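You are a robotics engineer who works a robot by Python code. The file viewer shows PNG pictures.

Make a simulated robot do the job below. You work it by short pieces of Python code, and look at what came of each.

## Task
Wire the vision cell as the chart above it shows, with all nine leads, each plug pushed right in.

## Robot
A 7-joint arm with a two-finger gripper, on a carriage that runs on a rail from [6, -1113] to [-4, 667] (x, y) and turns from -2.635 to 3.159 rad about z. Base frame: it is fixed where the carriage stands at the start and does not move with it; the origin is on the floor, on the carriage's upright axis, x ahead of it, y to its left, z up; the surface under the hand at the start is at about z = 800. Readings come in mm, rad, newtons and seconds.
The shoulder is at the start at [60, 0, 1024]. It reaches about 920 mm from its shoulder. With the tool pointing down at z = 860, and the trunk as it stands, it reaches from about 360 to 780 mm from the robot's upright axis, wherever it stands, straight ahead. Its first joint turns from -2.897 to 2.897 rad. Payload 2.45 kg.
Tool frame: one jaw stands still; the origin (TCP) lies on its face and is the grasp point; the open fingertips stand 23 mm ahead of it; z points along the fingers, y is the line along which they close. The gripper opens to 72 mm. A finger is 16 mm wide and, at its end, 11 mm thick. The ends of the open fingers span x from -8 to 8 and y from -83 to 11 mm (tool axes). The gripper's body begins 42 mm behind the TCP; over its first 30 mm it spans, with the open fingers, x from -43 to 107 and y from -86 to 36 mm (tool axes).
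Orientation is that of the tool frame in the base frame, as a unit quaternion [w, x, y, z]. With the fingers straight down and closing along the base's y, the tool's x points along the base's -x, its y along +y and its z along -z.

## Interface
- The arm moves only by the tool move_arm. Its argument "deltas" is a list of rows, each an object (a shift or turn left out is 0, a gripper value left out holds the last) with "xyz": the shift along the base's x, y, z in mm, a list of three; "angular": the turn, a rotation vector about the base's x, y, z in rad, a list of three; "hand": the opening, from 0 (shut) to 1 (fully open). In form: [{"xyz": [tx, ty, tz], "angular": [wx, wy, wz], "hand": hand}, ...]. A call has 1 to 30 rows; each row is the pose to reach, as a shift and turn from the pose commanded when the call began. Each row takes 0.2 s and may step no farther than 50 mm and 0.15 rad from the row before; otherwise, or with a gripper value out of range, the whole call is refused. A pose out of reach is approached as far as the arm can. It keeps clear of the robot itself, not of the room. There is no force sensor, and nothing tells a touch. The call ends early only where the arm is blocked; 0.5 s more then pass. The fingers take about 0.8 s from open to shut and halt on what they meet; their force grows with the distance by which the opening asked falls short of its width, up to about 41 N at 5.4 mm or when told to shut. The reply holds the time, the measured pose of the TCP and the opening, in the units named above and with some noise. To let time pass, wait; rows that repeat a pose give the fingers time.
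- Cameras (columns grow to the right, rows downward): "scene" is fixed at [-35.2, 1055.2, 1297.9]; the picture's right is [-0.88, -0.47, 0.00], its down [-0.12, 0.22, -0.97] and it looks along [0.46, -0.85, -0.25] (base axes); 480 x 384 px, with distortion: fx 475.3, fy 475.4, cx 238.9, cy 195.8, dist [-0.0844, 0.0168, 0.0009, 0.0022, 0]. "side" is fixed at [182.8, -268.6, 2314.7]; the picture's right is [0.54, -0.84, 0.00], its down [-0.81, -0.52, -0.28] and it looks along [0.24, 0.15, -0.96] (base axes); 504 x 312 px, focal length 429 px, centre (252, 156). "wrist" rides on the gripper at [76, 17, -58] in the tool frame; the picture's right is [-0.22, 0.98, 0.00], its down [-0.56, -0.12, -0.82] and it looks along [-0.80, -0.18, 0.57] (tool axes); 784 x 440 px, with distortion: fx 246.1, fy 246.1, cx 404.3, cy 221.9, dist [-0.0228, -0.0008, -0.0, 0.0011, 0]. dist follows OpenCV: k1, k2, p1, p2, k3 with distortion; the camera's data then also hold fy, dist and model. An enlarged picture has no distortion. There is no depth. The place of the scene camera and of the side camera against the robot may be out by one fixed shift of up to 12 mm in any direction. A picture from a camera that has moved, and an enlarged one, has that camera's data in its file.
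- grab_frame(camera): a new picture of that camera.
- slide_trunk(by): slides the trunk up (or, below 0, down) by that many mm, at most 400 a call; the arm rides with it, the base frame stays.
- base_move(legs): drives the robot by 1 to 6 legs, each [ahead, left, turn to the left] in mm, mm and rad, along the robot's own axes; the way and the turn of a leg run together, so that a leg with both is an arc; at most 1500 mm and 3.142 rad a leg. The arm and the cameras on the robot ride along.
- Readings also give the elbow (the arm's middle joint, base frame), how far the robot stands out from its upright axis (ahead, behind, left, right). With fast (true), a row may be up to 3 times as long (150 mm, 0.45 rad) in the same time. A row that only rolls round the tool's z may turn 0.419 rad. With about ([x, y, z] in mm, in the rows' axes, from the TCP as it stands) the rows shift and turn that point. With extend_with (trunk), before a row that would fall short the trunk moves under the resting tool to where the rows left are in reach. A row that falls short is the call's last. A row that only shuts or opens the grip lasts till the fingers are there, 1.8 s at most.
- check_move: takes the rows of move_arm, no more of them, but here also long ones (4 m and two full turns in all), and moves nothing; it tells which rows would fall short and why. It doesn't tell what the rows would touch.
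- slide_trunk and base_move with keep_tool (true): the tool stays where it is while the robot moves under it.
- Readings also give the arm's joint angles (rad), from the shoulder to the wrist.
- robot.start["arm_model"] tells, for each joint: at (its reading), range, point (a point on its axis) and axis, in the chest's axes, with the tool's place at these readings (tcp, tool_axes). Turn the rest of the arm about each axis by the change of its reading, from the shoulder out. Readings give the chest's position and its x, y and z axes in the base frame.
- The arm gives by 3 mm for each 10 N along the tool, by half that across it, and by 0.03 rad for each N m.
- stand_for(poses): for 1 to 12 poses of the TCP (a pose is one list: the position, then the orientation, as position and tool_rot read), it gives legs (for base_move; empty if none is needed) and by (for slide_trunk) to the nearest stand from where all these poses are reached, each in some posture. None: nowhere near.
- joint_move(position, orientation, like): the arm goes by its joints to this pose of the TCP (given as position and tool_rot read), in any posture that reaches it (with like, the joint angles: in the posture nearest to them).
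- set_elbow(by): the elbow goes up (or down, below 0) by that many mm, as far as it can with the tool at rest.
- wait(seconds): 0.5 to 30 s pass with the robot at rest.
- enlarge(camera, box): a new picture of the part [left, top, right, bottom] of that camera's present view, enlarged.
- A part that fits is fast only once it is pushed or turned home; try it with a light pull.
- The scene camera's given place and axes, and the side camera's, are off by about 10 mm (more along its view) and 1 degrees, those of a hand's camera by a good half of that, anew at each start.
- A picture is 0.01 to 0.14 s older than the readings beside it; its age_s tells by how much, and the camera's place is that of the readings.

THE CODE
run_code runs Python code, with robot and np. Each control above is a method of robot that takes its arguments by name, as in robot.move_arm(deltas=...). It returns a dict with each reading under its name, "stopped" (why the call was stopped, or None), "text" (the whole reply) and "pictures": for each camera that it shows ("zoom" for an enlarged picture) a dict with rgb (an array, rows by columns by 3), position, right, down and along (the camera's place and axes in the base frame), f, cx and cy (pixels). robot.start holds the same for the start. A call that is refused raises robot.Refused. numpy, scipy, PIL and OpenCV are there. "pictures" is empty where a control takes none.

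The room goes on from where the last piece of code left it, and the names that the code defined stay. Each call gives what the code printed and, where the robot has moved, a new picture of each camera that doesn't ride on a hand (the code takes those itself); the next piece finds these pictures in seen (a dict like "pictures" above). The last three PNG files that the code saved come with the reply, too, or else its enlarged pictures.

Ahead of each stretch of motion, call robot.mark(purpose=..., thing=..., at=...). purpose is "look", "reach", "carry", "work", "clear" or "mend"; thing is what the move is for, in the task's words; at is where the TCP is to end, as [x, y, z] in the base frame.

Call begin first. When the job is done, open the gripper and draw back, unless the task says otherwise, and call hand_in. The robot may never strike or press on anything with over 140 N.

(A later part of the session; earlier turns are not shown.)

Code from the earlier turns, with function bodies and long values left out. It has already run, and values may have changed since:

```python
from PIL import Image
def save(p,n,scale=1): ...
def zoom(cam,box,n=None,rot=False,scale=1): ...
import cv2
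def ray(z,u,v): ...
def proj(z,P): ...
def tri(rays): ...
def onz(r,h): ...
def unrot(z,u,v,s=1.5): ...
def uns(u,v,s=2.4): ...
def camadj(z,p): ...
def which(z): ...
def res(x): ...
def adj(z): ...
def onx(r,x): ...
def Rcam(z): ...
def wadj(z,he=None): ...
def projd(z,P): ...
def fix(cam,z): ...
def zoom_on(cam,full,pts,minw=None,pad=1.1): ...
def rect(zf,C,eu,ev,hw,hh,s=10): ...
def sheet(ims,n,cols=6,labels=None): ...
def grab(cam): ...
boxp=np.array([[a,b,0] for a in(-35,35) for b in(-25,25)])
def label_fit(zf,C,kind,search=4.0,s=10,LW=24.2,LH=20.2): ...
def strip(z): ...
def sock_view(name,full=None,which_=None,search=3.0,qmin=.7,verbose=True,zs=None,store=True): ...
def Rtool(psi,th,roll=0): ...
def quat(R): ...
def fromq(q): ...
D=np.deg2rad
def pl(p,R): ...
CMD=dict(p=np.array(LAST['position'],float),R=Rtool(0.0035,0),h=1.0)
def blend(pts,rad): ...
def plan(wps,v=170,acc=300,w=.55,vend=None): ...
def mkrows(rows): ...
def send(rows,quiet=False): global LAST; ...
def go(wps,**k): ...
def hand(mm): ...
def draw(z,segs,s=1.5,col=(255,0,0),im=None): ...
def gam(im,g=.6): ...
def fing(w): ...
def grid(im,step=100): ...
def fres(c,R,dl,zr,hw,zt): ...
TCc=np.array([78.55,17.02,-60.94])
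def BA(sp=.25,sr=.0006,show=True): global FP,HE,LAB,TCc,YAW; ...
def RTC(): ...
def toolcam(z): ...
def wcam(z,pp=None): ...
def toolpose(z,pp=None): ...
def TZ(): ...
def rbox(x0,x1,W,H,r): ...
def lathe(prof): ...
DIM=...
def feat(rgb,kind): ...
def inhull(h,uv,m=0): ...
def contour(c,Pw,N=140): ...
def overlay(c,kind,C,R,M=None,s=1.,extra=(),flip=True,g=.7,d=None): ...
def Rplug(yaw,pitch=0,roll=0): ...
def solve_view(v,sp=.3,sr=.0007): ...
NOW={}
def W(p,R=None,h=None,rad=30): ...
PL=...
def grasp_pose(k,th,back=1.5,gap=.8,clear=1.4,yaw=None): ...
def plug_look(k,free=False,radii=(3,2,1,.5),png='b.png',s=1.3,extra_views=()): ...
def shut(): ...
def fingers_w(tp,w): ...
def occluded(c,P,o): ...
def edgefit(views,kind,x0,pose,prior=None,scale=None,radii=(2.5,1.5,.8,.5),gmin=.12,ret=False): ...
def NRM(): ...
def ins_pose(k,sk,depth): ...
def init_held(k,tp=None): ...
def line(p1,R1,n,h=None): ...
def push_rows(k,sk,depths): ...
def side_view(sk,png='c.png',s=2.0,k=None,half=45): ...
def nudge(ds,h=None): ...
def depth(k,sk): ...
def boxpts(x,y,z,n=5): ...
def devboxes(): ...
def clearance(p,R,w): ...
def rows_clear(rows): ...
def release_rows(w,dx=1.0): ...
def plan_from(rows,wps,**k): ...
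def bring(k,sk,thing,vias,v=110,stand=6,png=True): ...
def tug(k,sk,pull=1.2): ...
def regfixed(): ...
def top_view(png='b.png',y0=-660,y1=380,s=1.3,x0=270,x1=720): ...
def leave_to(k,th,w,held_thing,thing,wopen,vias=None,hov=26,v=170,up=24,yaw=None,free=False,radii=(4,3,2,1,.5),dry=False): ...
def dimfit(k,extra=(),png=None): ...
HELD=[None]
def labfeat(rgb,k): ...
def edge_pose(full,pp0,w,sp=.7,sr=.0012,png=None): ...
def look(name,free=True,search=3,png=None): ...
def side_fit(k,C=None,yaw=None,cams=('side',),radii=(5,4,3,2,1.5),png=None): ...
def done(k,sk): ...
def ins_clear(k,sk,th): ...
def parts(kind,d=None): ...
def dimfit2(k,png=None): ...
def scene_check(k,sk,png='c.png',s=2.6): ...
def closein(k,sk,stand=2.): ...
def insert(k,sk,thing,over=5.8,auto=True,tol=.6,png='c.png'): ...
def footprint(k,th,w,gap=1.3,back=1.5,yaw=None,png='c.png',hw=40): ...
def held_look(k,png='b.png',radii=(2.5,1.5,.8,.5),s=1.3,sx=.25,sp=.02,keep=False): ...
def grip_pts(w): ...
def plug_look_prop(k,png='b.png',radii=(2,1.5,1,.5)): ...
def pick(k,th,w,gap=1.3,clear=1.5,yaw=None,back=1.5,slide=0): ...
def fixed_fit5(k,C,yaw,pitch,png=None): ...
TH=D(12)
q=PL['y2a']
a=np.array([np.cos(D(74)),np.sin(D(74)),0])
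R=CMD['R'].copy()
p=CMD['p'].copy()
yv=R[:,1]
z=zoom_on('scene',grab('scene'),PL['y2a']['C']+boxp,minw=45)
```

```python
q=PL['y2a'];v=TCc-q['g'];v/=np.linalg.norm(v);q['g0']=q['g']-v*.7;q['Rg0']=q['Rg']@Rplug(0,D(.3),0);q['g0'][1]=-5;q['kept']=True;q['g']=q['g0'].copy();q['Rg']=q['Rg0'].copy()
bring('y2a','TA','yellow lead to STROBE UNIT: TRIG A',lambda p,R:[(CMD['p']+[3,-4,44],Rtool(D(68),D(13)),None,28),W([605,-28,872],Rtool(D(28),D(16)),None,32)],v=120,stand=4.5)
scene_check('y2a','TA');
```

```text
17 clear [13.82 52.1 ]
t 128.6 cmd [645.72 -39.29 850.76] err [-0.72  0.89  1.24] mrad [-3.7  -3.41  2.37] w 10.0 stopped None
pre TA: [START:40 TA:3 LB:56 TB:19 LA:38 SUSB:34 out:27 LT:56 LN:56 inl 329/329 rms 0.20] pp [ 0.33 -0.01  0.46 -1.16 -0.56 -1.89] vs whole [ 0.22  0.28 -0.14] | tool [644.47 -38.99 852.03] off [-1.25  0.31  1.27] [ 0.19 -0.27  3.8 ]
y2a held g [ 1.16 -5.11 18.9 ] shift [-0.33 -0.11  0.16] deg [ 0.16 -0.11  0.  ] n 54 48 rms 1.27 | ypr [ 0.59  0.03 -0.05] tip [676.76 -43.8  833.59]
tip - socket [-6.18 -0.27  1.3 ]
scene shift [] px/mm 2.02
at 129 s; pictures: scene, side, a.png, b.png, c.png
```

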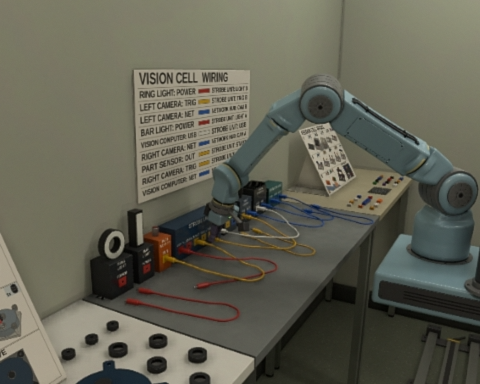

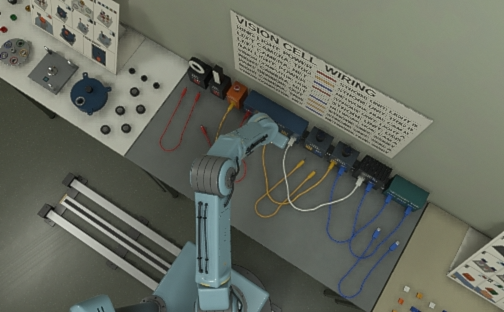

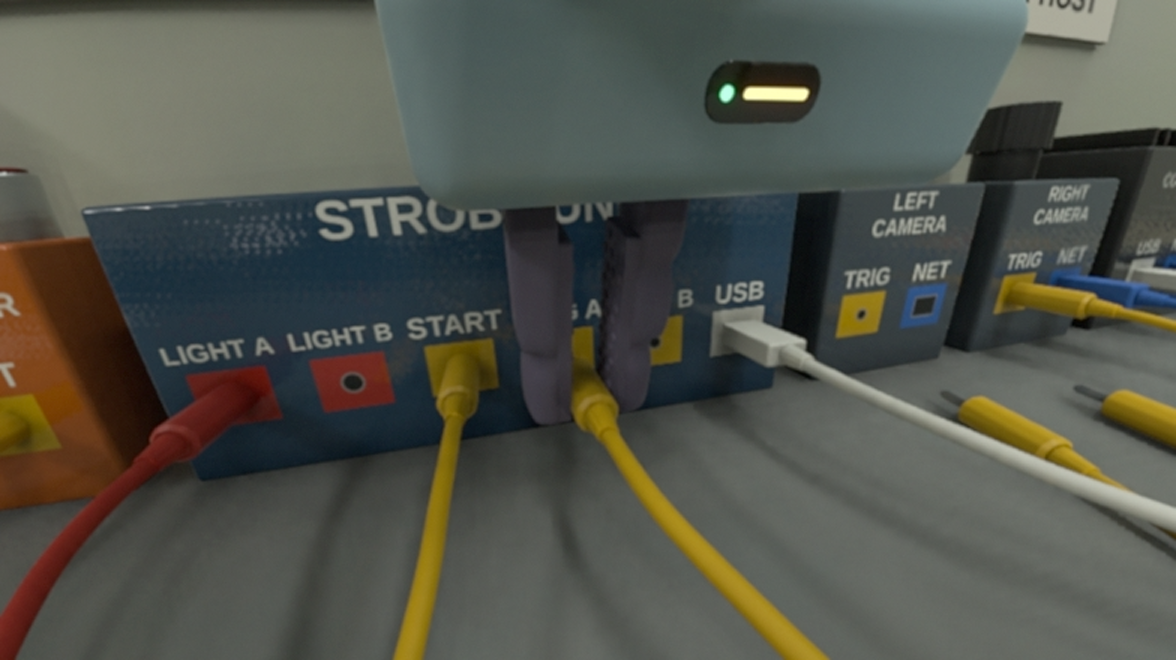

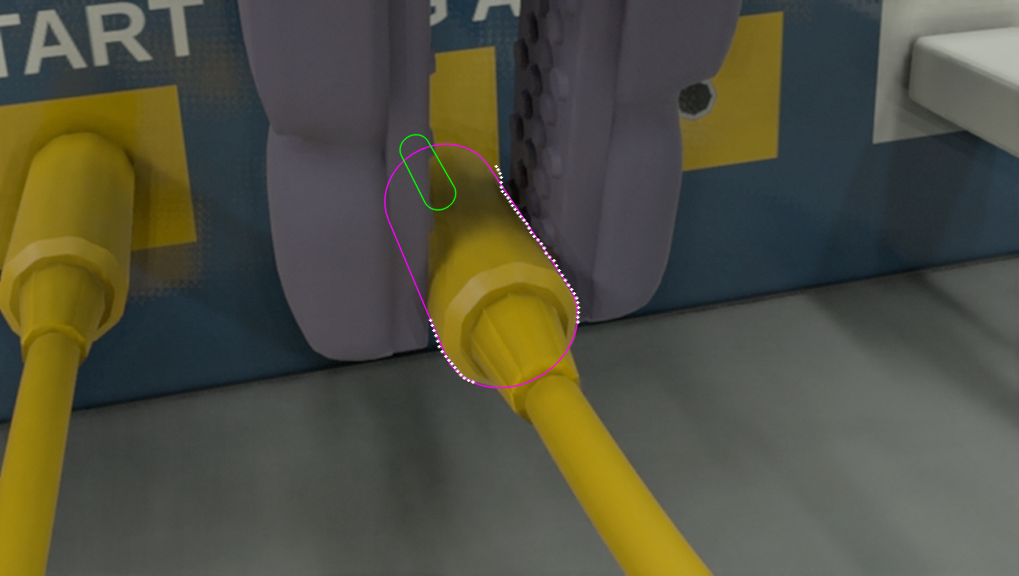

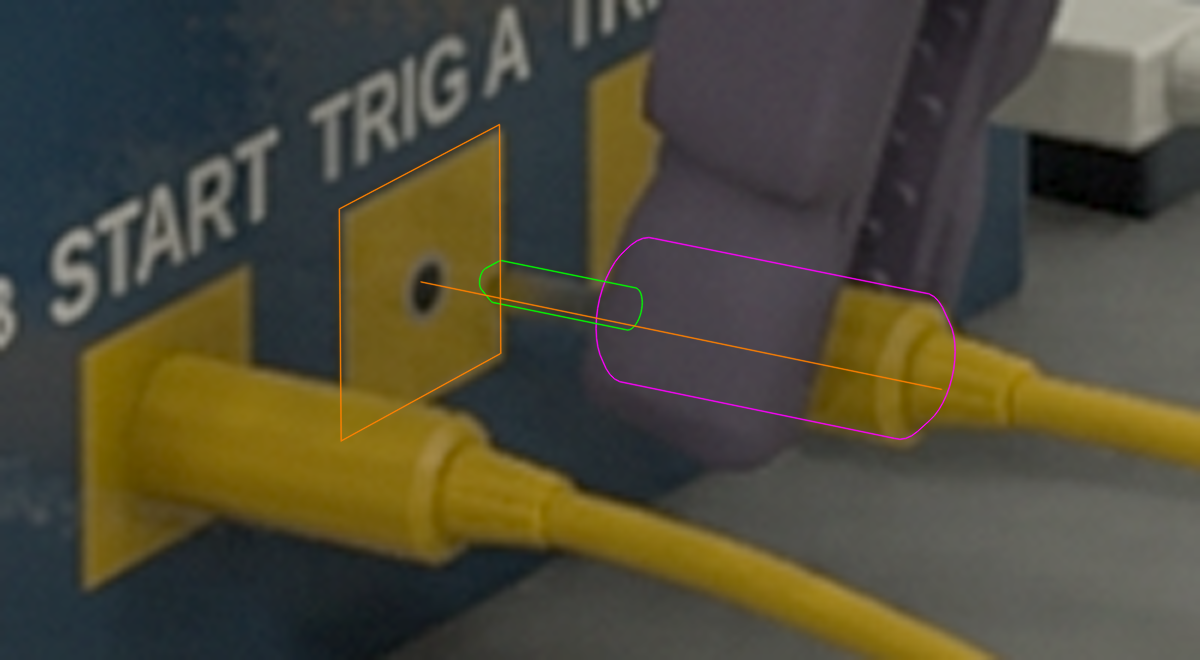

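```python
insert('y2a','TA','yellow plug into STROBE UNIT: TRIG A',over=5.0,tol=.8)
top_view('b.png',y0=-450,y1=330,s=1.7)
```

```text
t 130.5 cmd [671.13 -38.77 849.48] err [-5.33  1.07  1.92] mrad [-1.21  8.22 -1.81] w 10.0 stopped None
in TA: [START:40 LB:56 TB:35 LA:38 SUSB:38 LT:56 LN:56 RT:36 inl 355/355 rms 0.22] pp [ 1.36 -0.37 -0.54 -1.42 -0.54  0.19] vs whole [ 0.09  0.08 -0.12] | tool [664.7  -38.08 851.13] off [-6.43  0.7   1.65] [-0.47  8.17 -1.51]
depth 14.16 lat 0.27 up -0.00 give [-5.19  0.39  0.38]
t 131.1 cmd [664.75 -38.8  849.48] err [0.75 0.9  1.62] mrad [ 1.88 -3.95  4.71] w 10.0 stopped None
pull TA: [START:39 LB:56 TB:35 LA:38 SUSB:38 LT:56 LN:56 RT:36 inl 354/354 rms 0.22] pp [ 0.89 -0.8  -0.3  -0.36  0.23 -2.32] vs whole [ 0.23  0.25 -0.09] | tool [664.45 -38.21 850.9 ] off [-0.3   0.6   1.42] [ 1.   -2.69  1.5 ]
depth 14.13 lat 0.26 up 0.11 give [0.95 0.29 0.15]
HOLDS -0.03
at 131 s; pictures: scene, side, c.png, b.png
```

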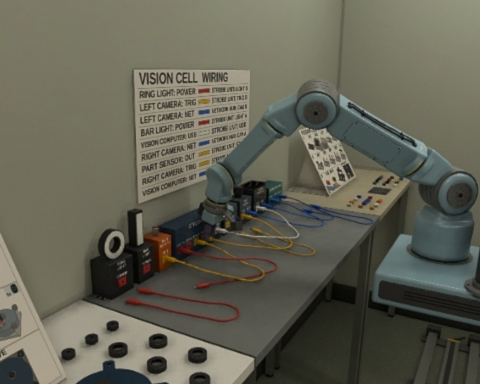

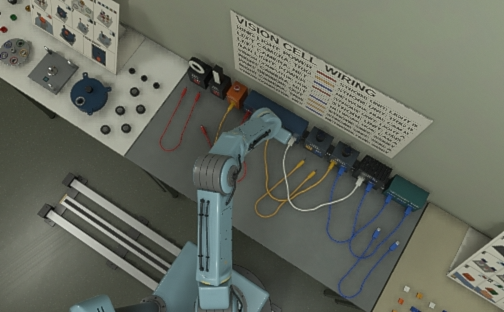

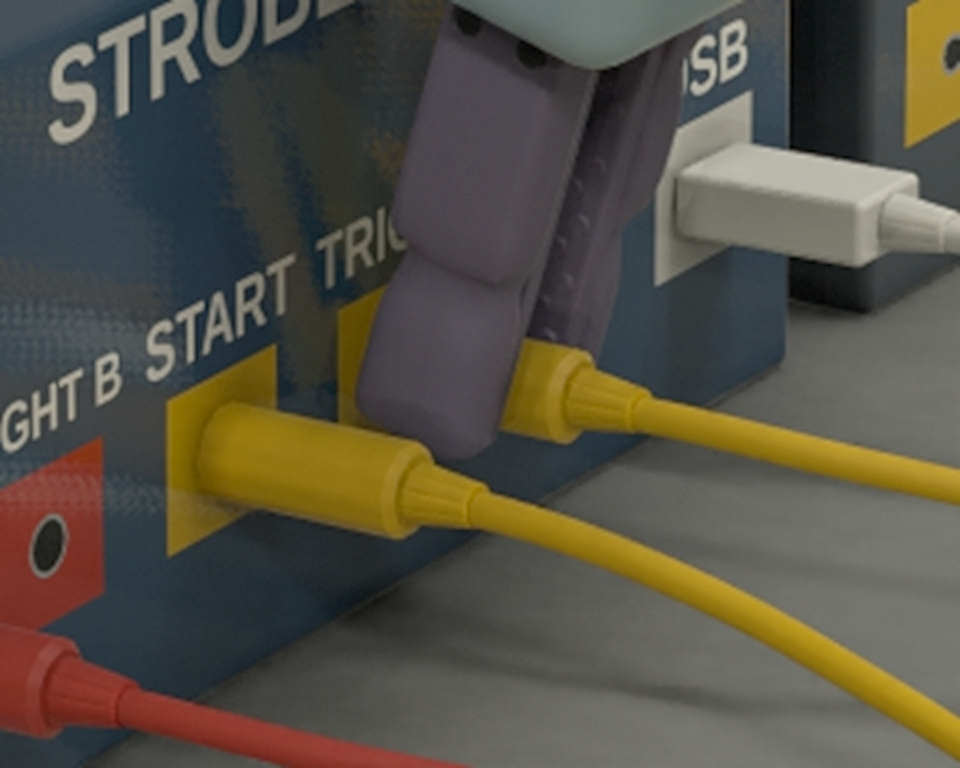

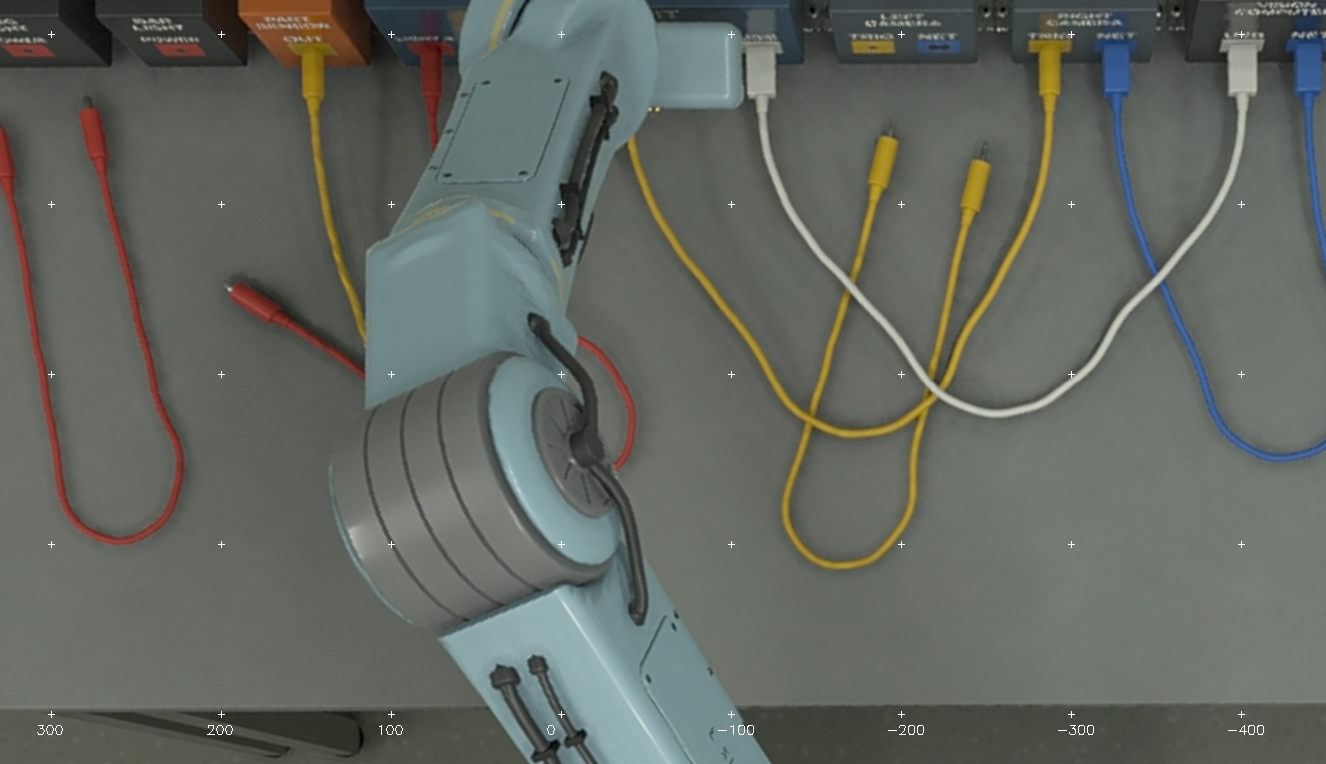

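```python
side_fit('y3a');side_fit('y3b');done('y2a','TA');TH=D(17)
leave_to('y3a',TH,20,'yellow plug in STROBE UNIT: TRIG A','yellow lead for STROBE UNIT: TRIG B',17,v=150,up=24)
plug_look('y3b',png=None);
```

```text
side fit y3a [ 623.6 -189.7  806.3] yaw -14.3 moved [-1.32 -0.93  0.09] 122 122 0.31
side fit y3b [ 609.79 -243.92  806.3 ] yaw -14.4 moved [-1.25 -0.91  0.04] 121 121 0.35
12 clear [ 4.18 65.78]
t 134.2 cmd [ 615.94 -180.21  850.76] err [-1.34  2.61 -0.26] mrad [ 2.8  -1.38  3.86] w 20.0 stopped None
hover y3a: [SUSB:37 LT:25 TB:56 LN:32 TA:38 RN:24 VU:36 inl 248/248 rms 0.13] pp [ 1.1  -0.66  0.26 -1.54 -0.37 -0.92] vs whole [ 0.4   0.3  -0.08] | tool [ 614.31 -179.32  851.58] off [-1.63  0.89  0.82] [ 1.12 -3.25  3.28]
y3a C [ 624.55 -188.77  806.2 ] moved [ 0.96  0.93 -0.09] ypr [-14.26   0.5    0.07] n 108 108 rms 0.76
y3b C [ 610.14 -242.44  806.74] moved [0.35 1.48 0.45] ypr [-14.4   -0.15  -0.  ] n 118 118 rms 0.58
at 134 s; pictures: scene, side, a.png, b.png
```

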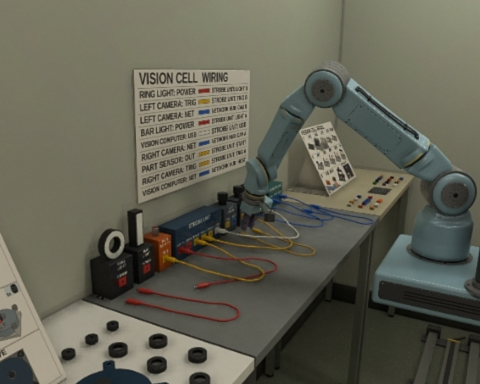

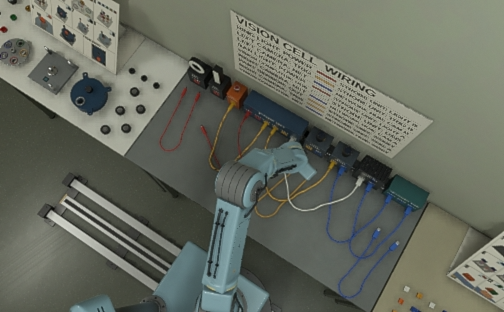

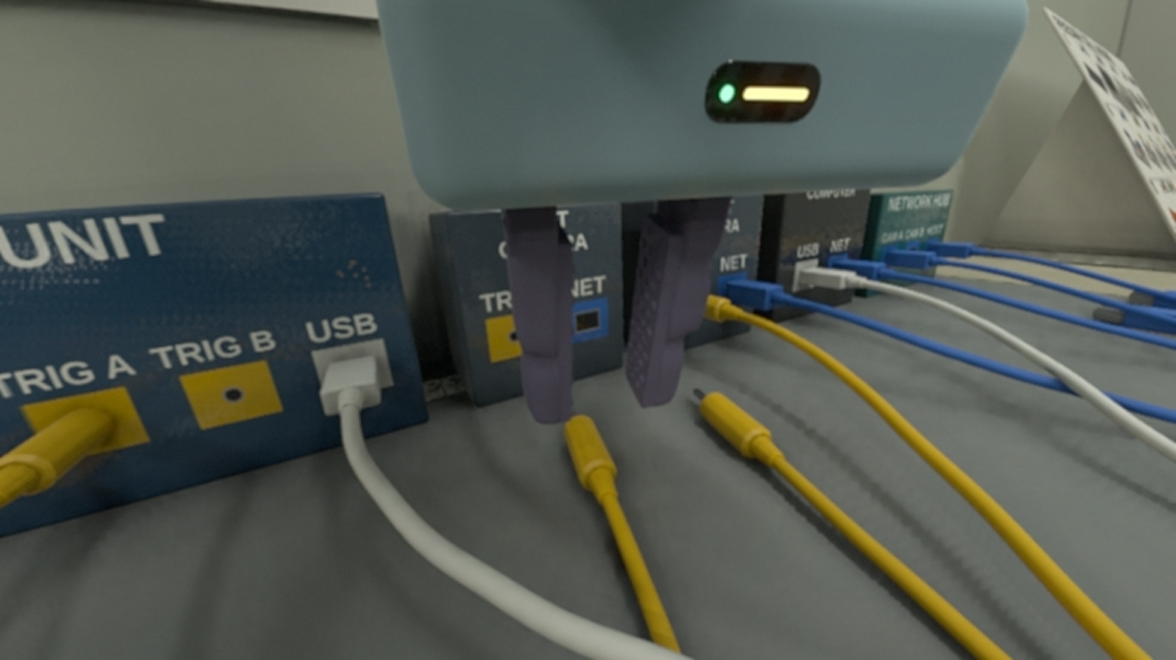

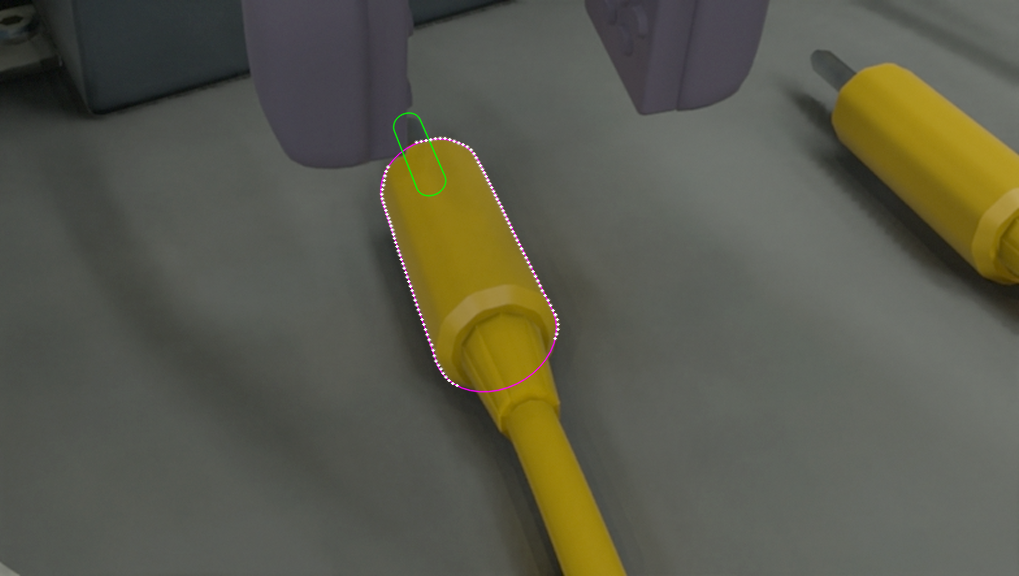

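```python
pick('y3a',TH,20,gap=1.3,clear=1.2)
held_look('y3a',png=None,keep=True)
bring('y3a','TB','yellow lead to STROBE UNIT: TRIG B',lambda p,R:[(CMD['p']+[8,4,50],None,None,30),W(p+[-8,-2,23],R,None,12)],v=110,stand=4.5)
scene_check('y3a','TB');
```

```text
clear [36.2  39.97]
t 136.2 cmd [ 620.71 -180.73  825.02] err [-0.11  0.73  0.48] mrad [-1.37  2.56  2.46] w 10.3 stopped None
grip y3a: [SUSB:36 LT:25 TB:56 LN:8 TA:30 RT:13 RN:21 VU:26 VN:21 inl 236/236 rms 0.11] pp [ 0.66 -0.7  -1.62 -0.01  0.58 -0.11] vs whole [ 0.42  0.12 -0.08] | tool [ 620.68 -180.7   826.25] off [-0.03  0.03  1.23] [-2.85  2.85  2.85]
g0 [ 0.27 -5.15 20.88] tips over table 1.6
y3a held g [ 0.66 -5.21 19.97] shift [-0.62 -0.06  0.77] deg [ 0.12 -0.95  0.  ] n 66 54 rms 1.11 | ypr [-14.17  -0.45  -0.31] tip [ 651.47 -193.97  806.74]
11 clear [15.56 43.14]
t 138.9 cmd [646.97 -77.28 850.76] err [-0.77  1.78 -0.06] mrad [-2.84 -2.73 -0.04] w 10.3 stopped None
pre TB: [TA:32 TB:5 START:38 SUSB:6 LB:56 LT:56 LA:38 LN:56 RT:35 inl 322/322 rms 0.16] pp [-0.22  0.31 -0.57 -0.62  0.04 -0.86] vs whole [ 0.07  0.21 -0.06] | tool [645.58 -77.14 850.49] off [-1.39  0.14 -0.26] [-2.48 -1.36 -1.65]
y3a held g [ 0.72 -5.21 19.97] shift [-0.38 -0.06  0.17] deg [ 0.08 -0.01  0.  ] n 56 49 rms 1.01 | ypr [-0.05  0.12 -0.21] tip [678.74 -82.46 831.27]
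tip - socket [-4.39 -1.03 -1.03]
scene shift [] px/mm 1.98
at 139 s; pictures: scene, side, a.png, b.png, c.png
```

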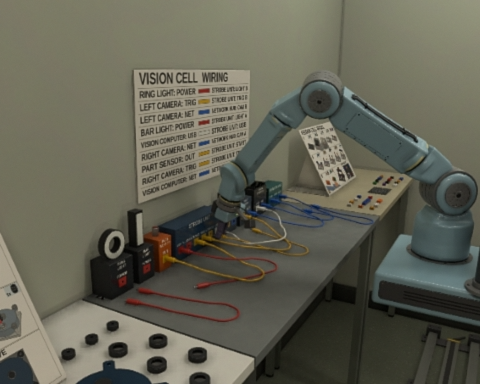

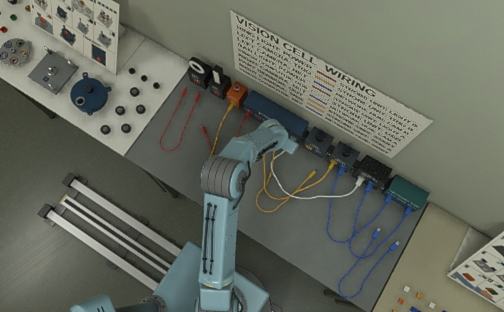

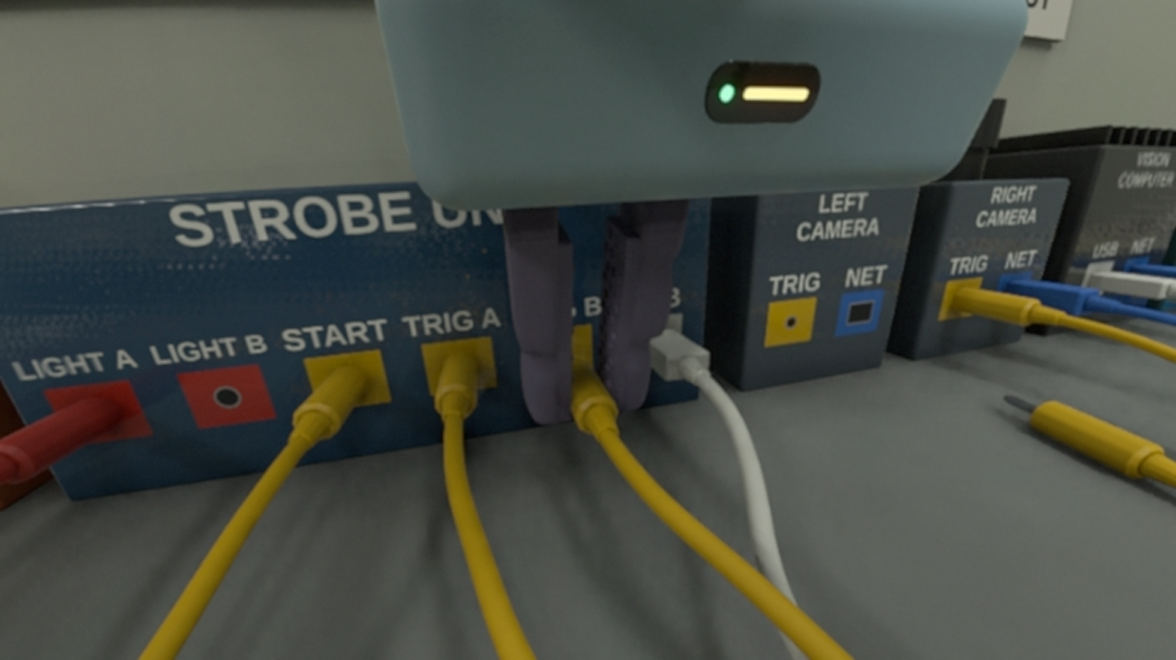

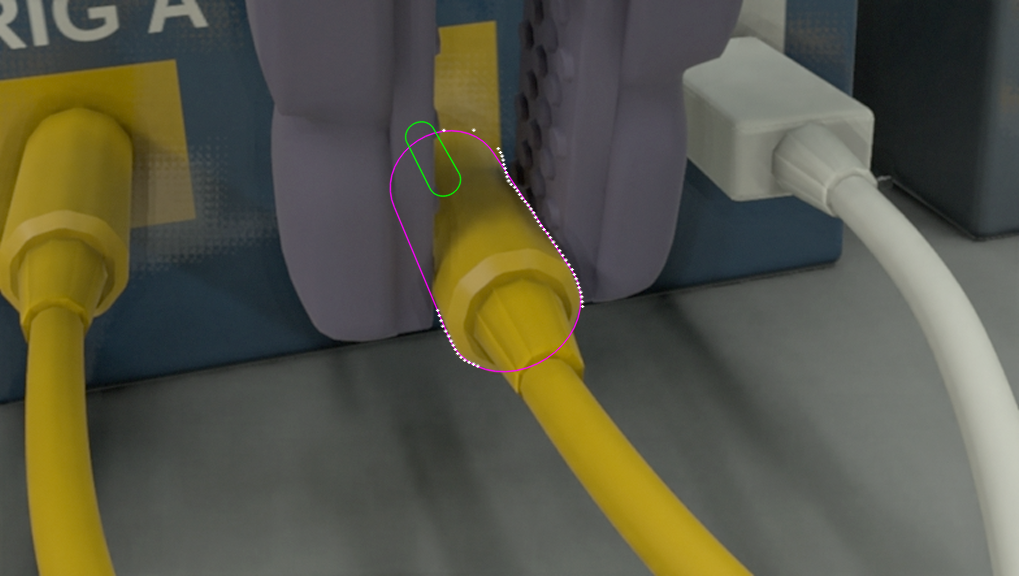

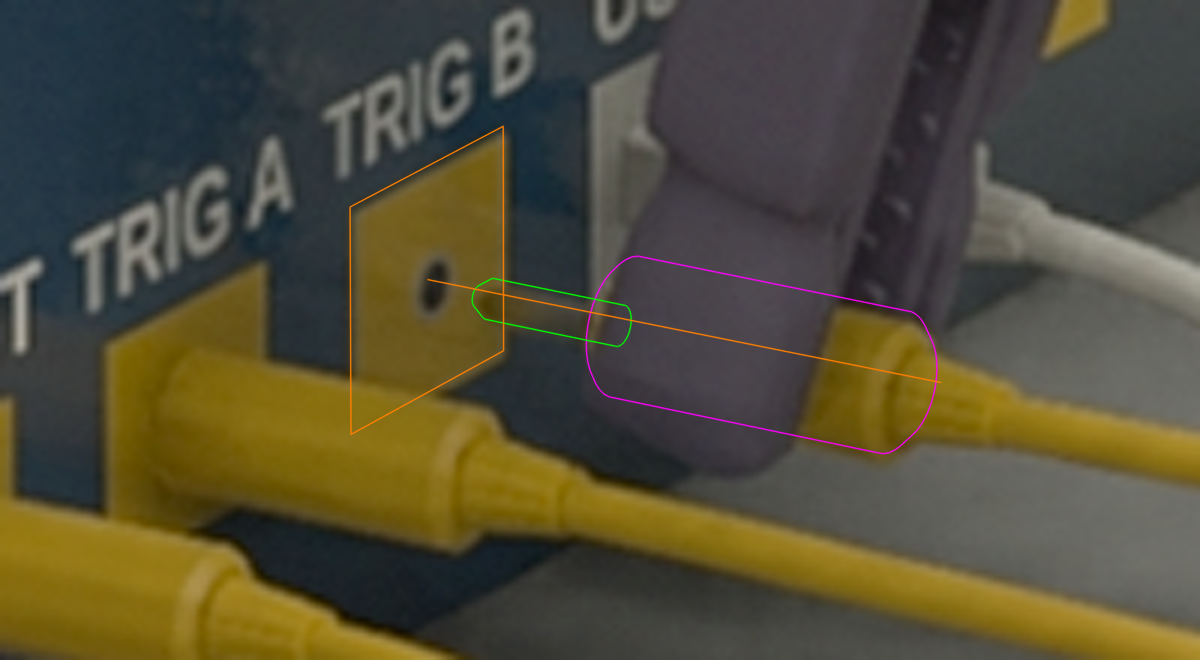

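```python
insert('y3a','TB','yellow plug into STROBE UNIT: TRIG B',over=5.0)
top_view('b.png',y0=-650,y1=50,s=1.9)
```

```text
t 140.7 cmd [670.57 -76.42 851.87] err [-5.47  0.72 -0.57] mrad [ 1.14 13.26 -2.47] w 10.3 stopped None
in TB: [TA:33 TB:3 START:38 SUSB:14 LB:55 LT:56 LA:33 LN:56 RT:35 inl 323/323 rms 0.20] pp [ 0.61 -0.1   0.01  1.06 -0.46  0.36] vs whole [ 0.01 -0.09 -0.06] | tool [663.93 -76.39 851.98] off [-6.64  0.03  0.11] [ 0.99 13.22 -2.47]
depth 14.04 lat -0.02 up -0.30 give [-5.24 -0.11  0.37]
t 141.3 cmd [664.12 -76.45 851.87] err [ 0.68  0.65 -0.77] mrad [ 0.88  3.07 -0.5 ] w 10.3 stopped None
pull TB: [TA:33 TB:3 START:38 SUSB:13 LB:54 LT:56 LA:33 LN:56 RT:35 inl 321/321 rms 0.20] pp [ 0.09  0.11 -0.69 -0.78  0.9  -1.85] vs whole [0.11 0.25 0.01] | tool [663.7  -76.41 851.73] off [-0.42  0.04 -0.15] [ 0.56  2.4  -1.34]
depth 14.03 lat -0.01 up -0.19 give [ 0.97 -0.1   0.12]
HOLDS -0.01
at 141 s; pictures: scene, side, c.png, b.png
```

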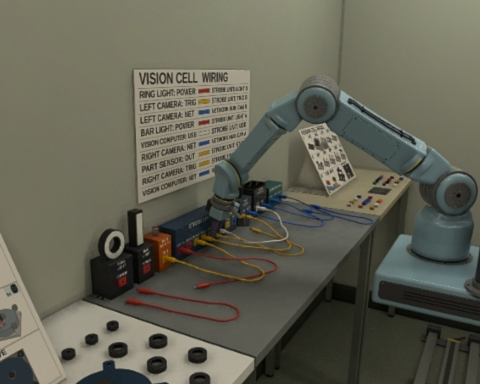

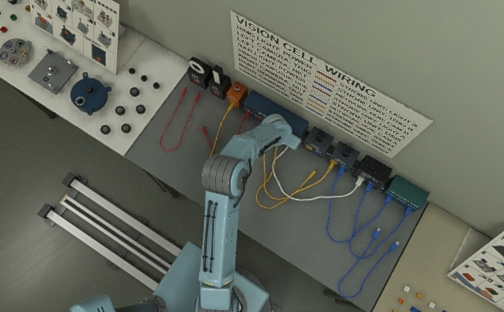

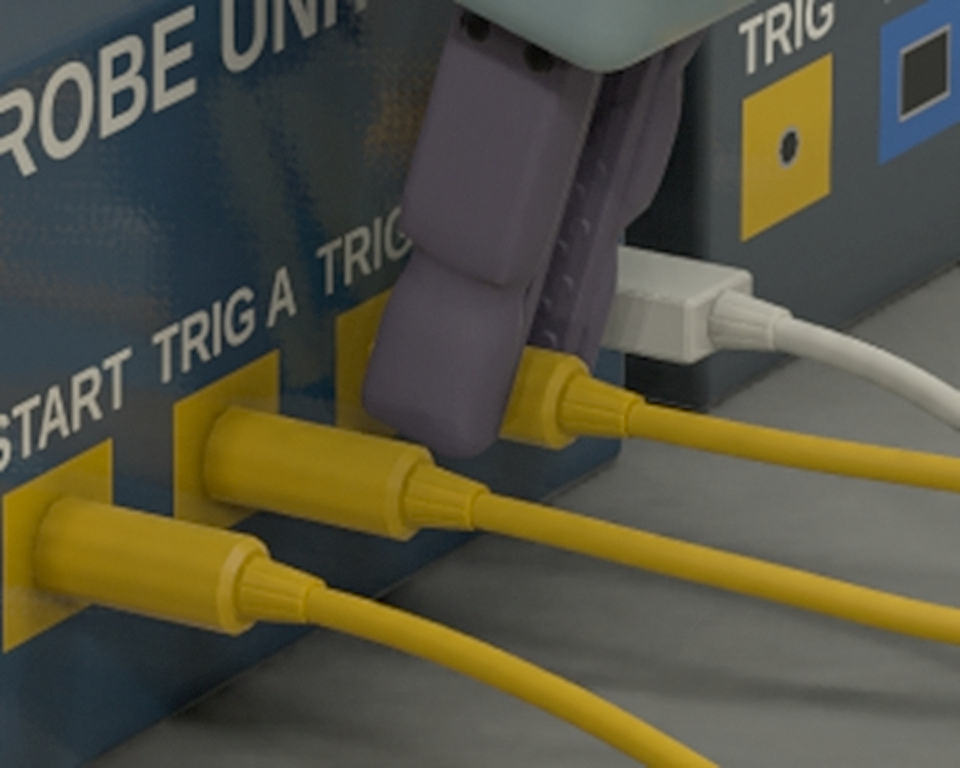

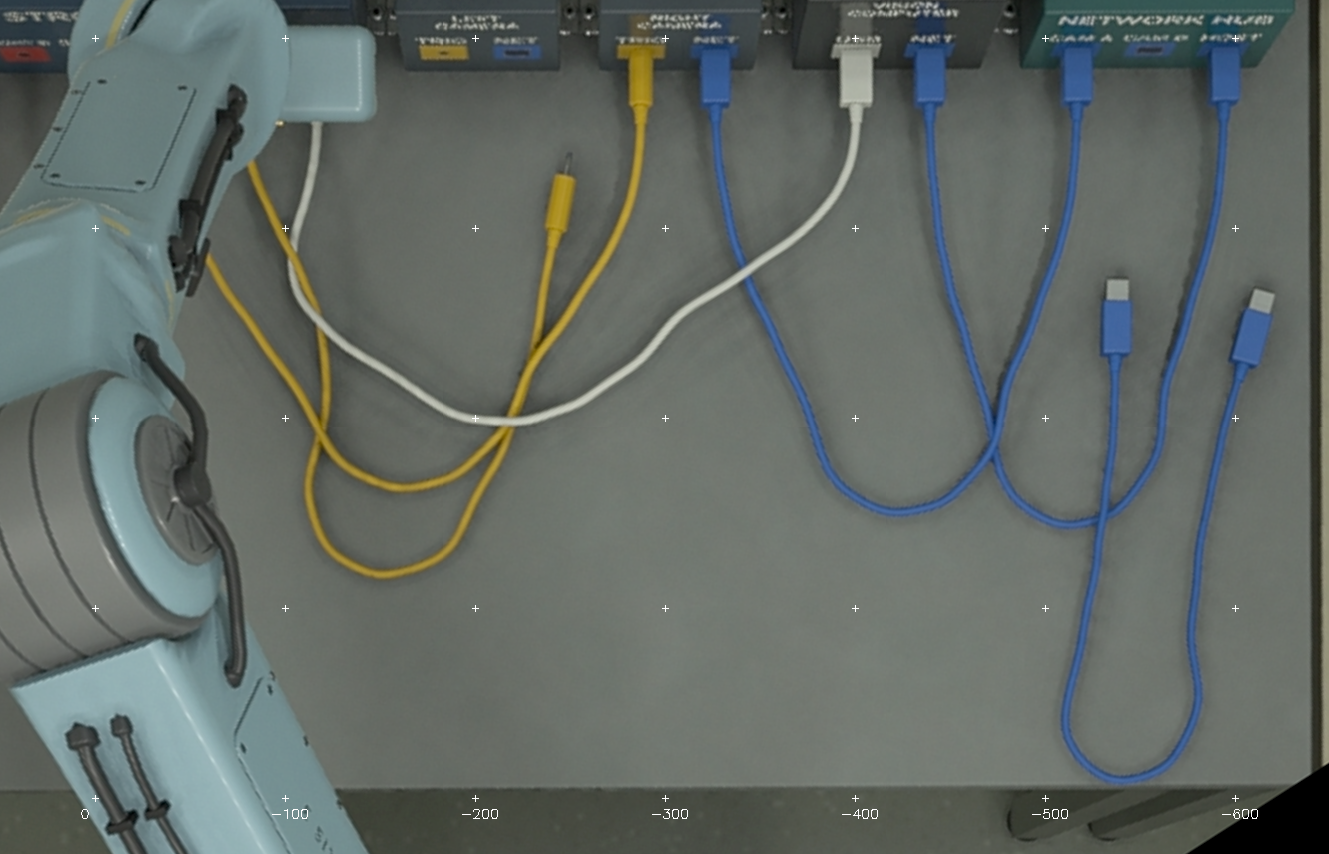

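```python
side_fit('y3b');done('y3a','TB')
leave_to('y3b',TH,19,'yellow plug in STROBE UNIT: TRIG B','other plug of the yellow lead, for LEFT CAMERA: TRIG',16.5,v=150,up=24)
footprint('y3b',TH,19)
```

```text
side fit y3b [ 611.97 -245.09  806.3 ] yaw -10.7 moved [ 1.83 -2.65 -0.45] 121 121 0.39
12 clear [ 5.01 65.86]
t 144.8 cmd [ 603.87 -236.    852.29] err [ 0.23  1.5  -0.19] mrad [ 2.39 -1.4   4.29] w 19.5 stopped None
hover y3b: [LT:56 LN:56 SUSB:36 RT:32 TB:31 VU:34 VN:23 inl 268/268 rms 0.11] pp [ 1.87 -0.69  0.63 -0.97 -0.71  0.42] vs whole [ 0.06 -0.07 -0.07] | tool [ 603.19 -235.76  853.  ] off [-0.68  0.24  0.71] [ 3.01 -0.75  4.54]
y3b C [ 612.86 -244.14  806.23] moved [ 0.89  0.95 -0.07] ypr [-10.7    0.44   0.03] n 116 113 rms 0.79
at 145 s; pictures: scene, side, a.png, b.png, c.png
```

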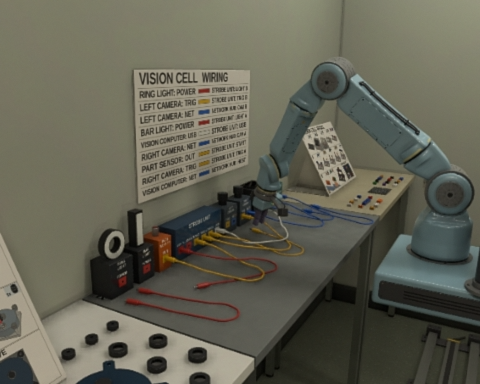

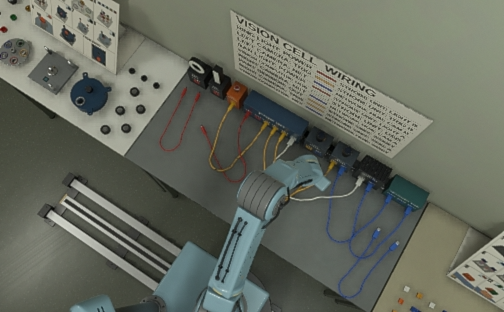

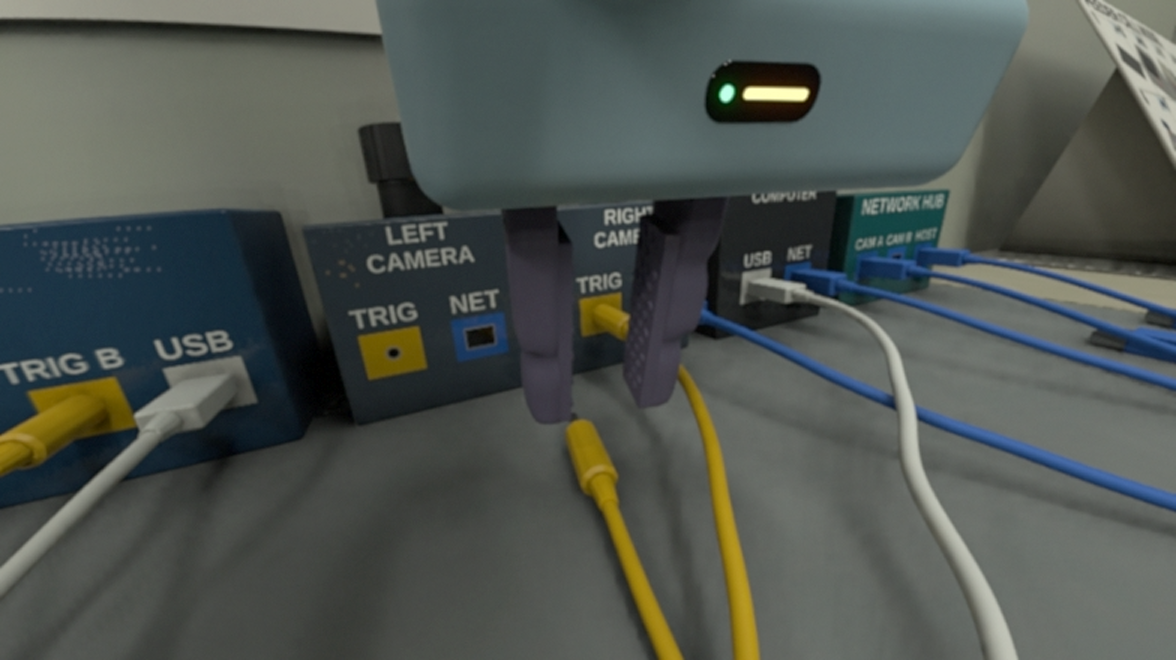

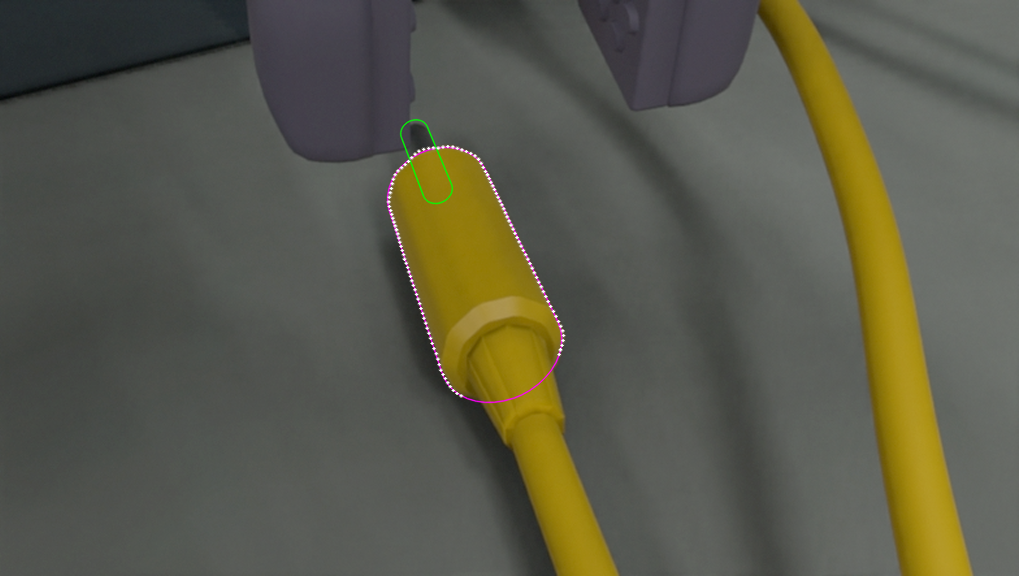

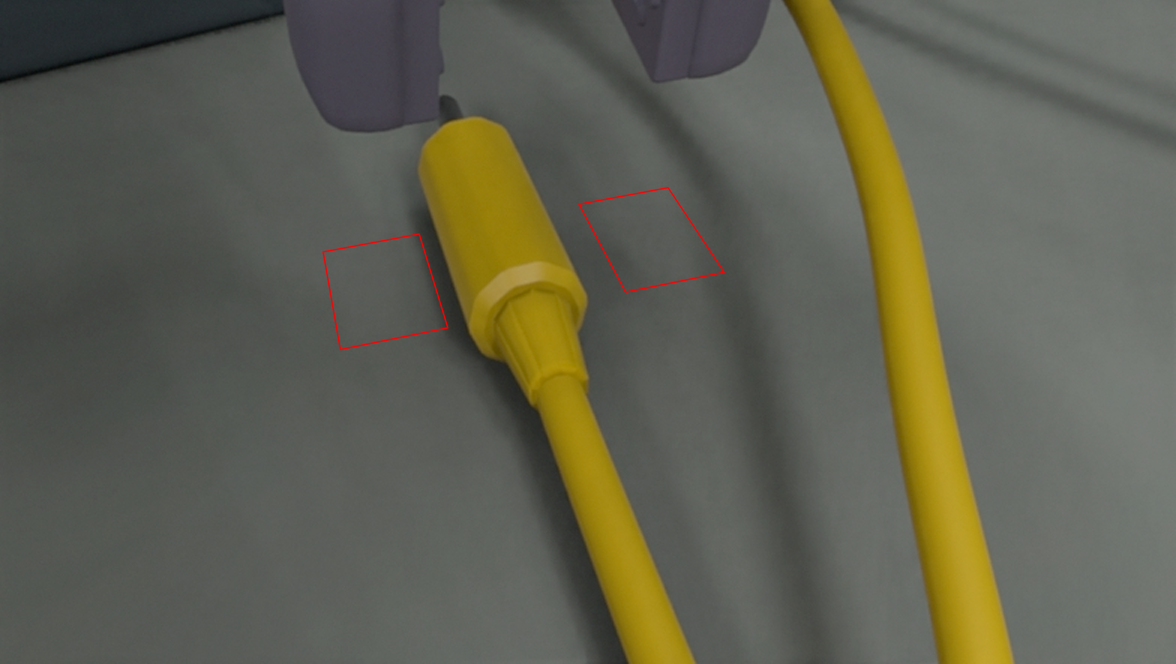

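```python
pick('y3b',TH,18.5,gap=1.3,clear=1.2,back=2.)
held_look('y3b',png=None,keep=True)
bring('y3b','LT','yellow lead to LEFT CAMERA: TRIG',lambda p,R:[(CMD['p']+[3,8,25],None,None,18)],v=100,stand=4.5)
scene_check('y3b','LT');
```

```text
clear [49.11 39.97]
t 146.8 cmd [ 607.04 -235.72  825.12] err [-0.74  1.82  0.68] mrad [ 1.84 -2.53 -5.26] w 10.3 stopped None
grip y3b: [LT:56 LN:56 SUSB:35 RT:10 TB:16 VU:31 VN:21 inl 225/225 rms 0.12] pp [ 0.2  -1.28 -0.47  1.58  0.24 -0.06] vs whole [-0.03 -0.1   0.  ] | tool [ 605.67 -234.83  825.08] off [-1.38  0.89 -0.04] [ 0.8  -3.94 -3.46]
g0 [-2.88 -5.15 20.64] tips over table 0.5
y3b held g [-2.38 -5.21 20.16] shift [-0.62 -0.06  0.31] deg [ 0.1  -0.91 -0.  ] n 61 59 rms 1.23 | ypr [-11.07  -0.47  -0.09] tip [ 640.21 -246.94  806.31]
7 clear [22.88 43.33]
t 148.7 cmd [ 643.4  -179.65  850.08] err [-1.3   2.05 -0.68] mrad [-0.94 -3.52  0.83] w 10.3 stopped None
pre LT: [LT:3 SUSB:37 LN:18 TB:36 TA:28 RT:35 START:16 RN:24 VU:38 inl 235/235 rms 0.13] pp [ 0.09  0.52  0.29 -1.65 -0.13  0.73] vs whole [0.09 0.52 0.29] | tool [ 642.25 -178.33  849.74] off [-1.15  1.32 -0.34] [-2.44 -4.18 -0.22]
y3b held g [-2.28 -5.2  19.92] shift [-0.48 -0.05  0.28] deg [-0.05  0.04 -0.  ] n 45 41 rms 0.94 | ypr [-0.14  0.47 -0.31] tip [ 678.52 -183.71  831.74]
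tip - socket [-5.1   0.73 -0.56]
scene shift [] px/mm 1.87
at 149 s; pictures: scene, side, a.png, b.png, c.png
```

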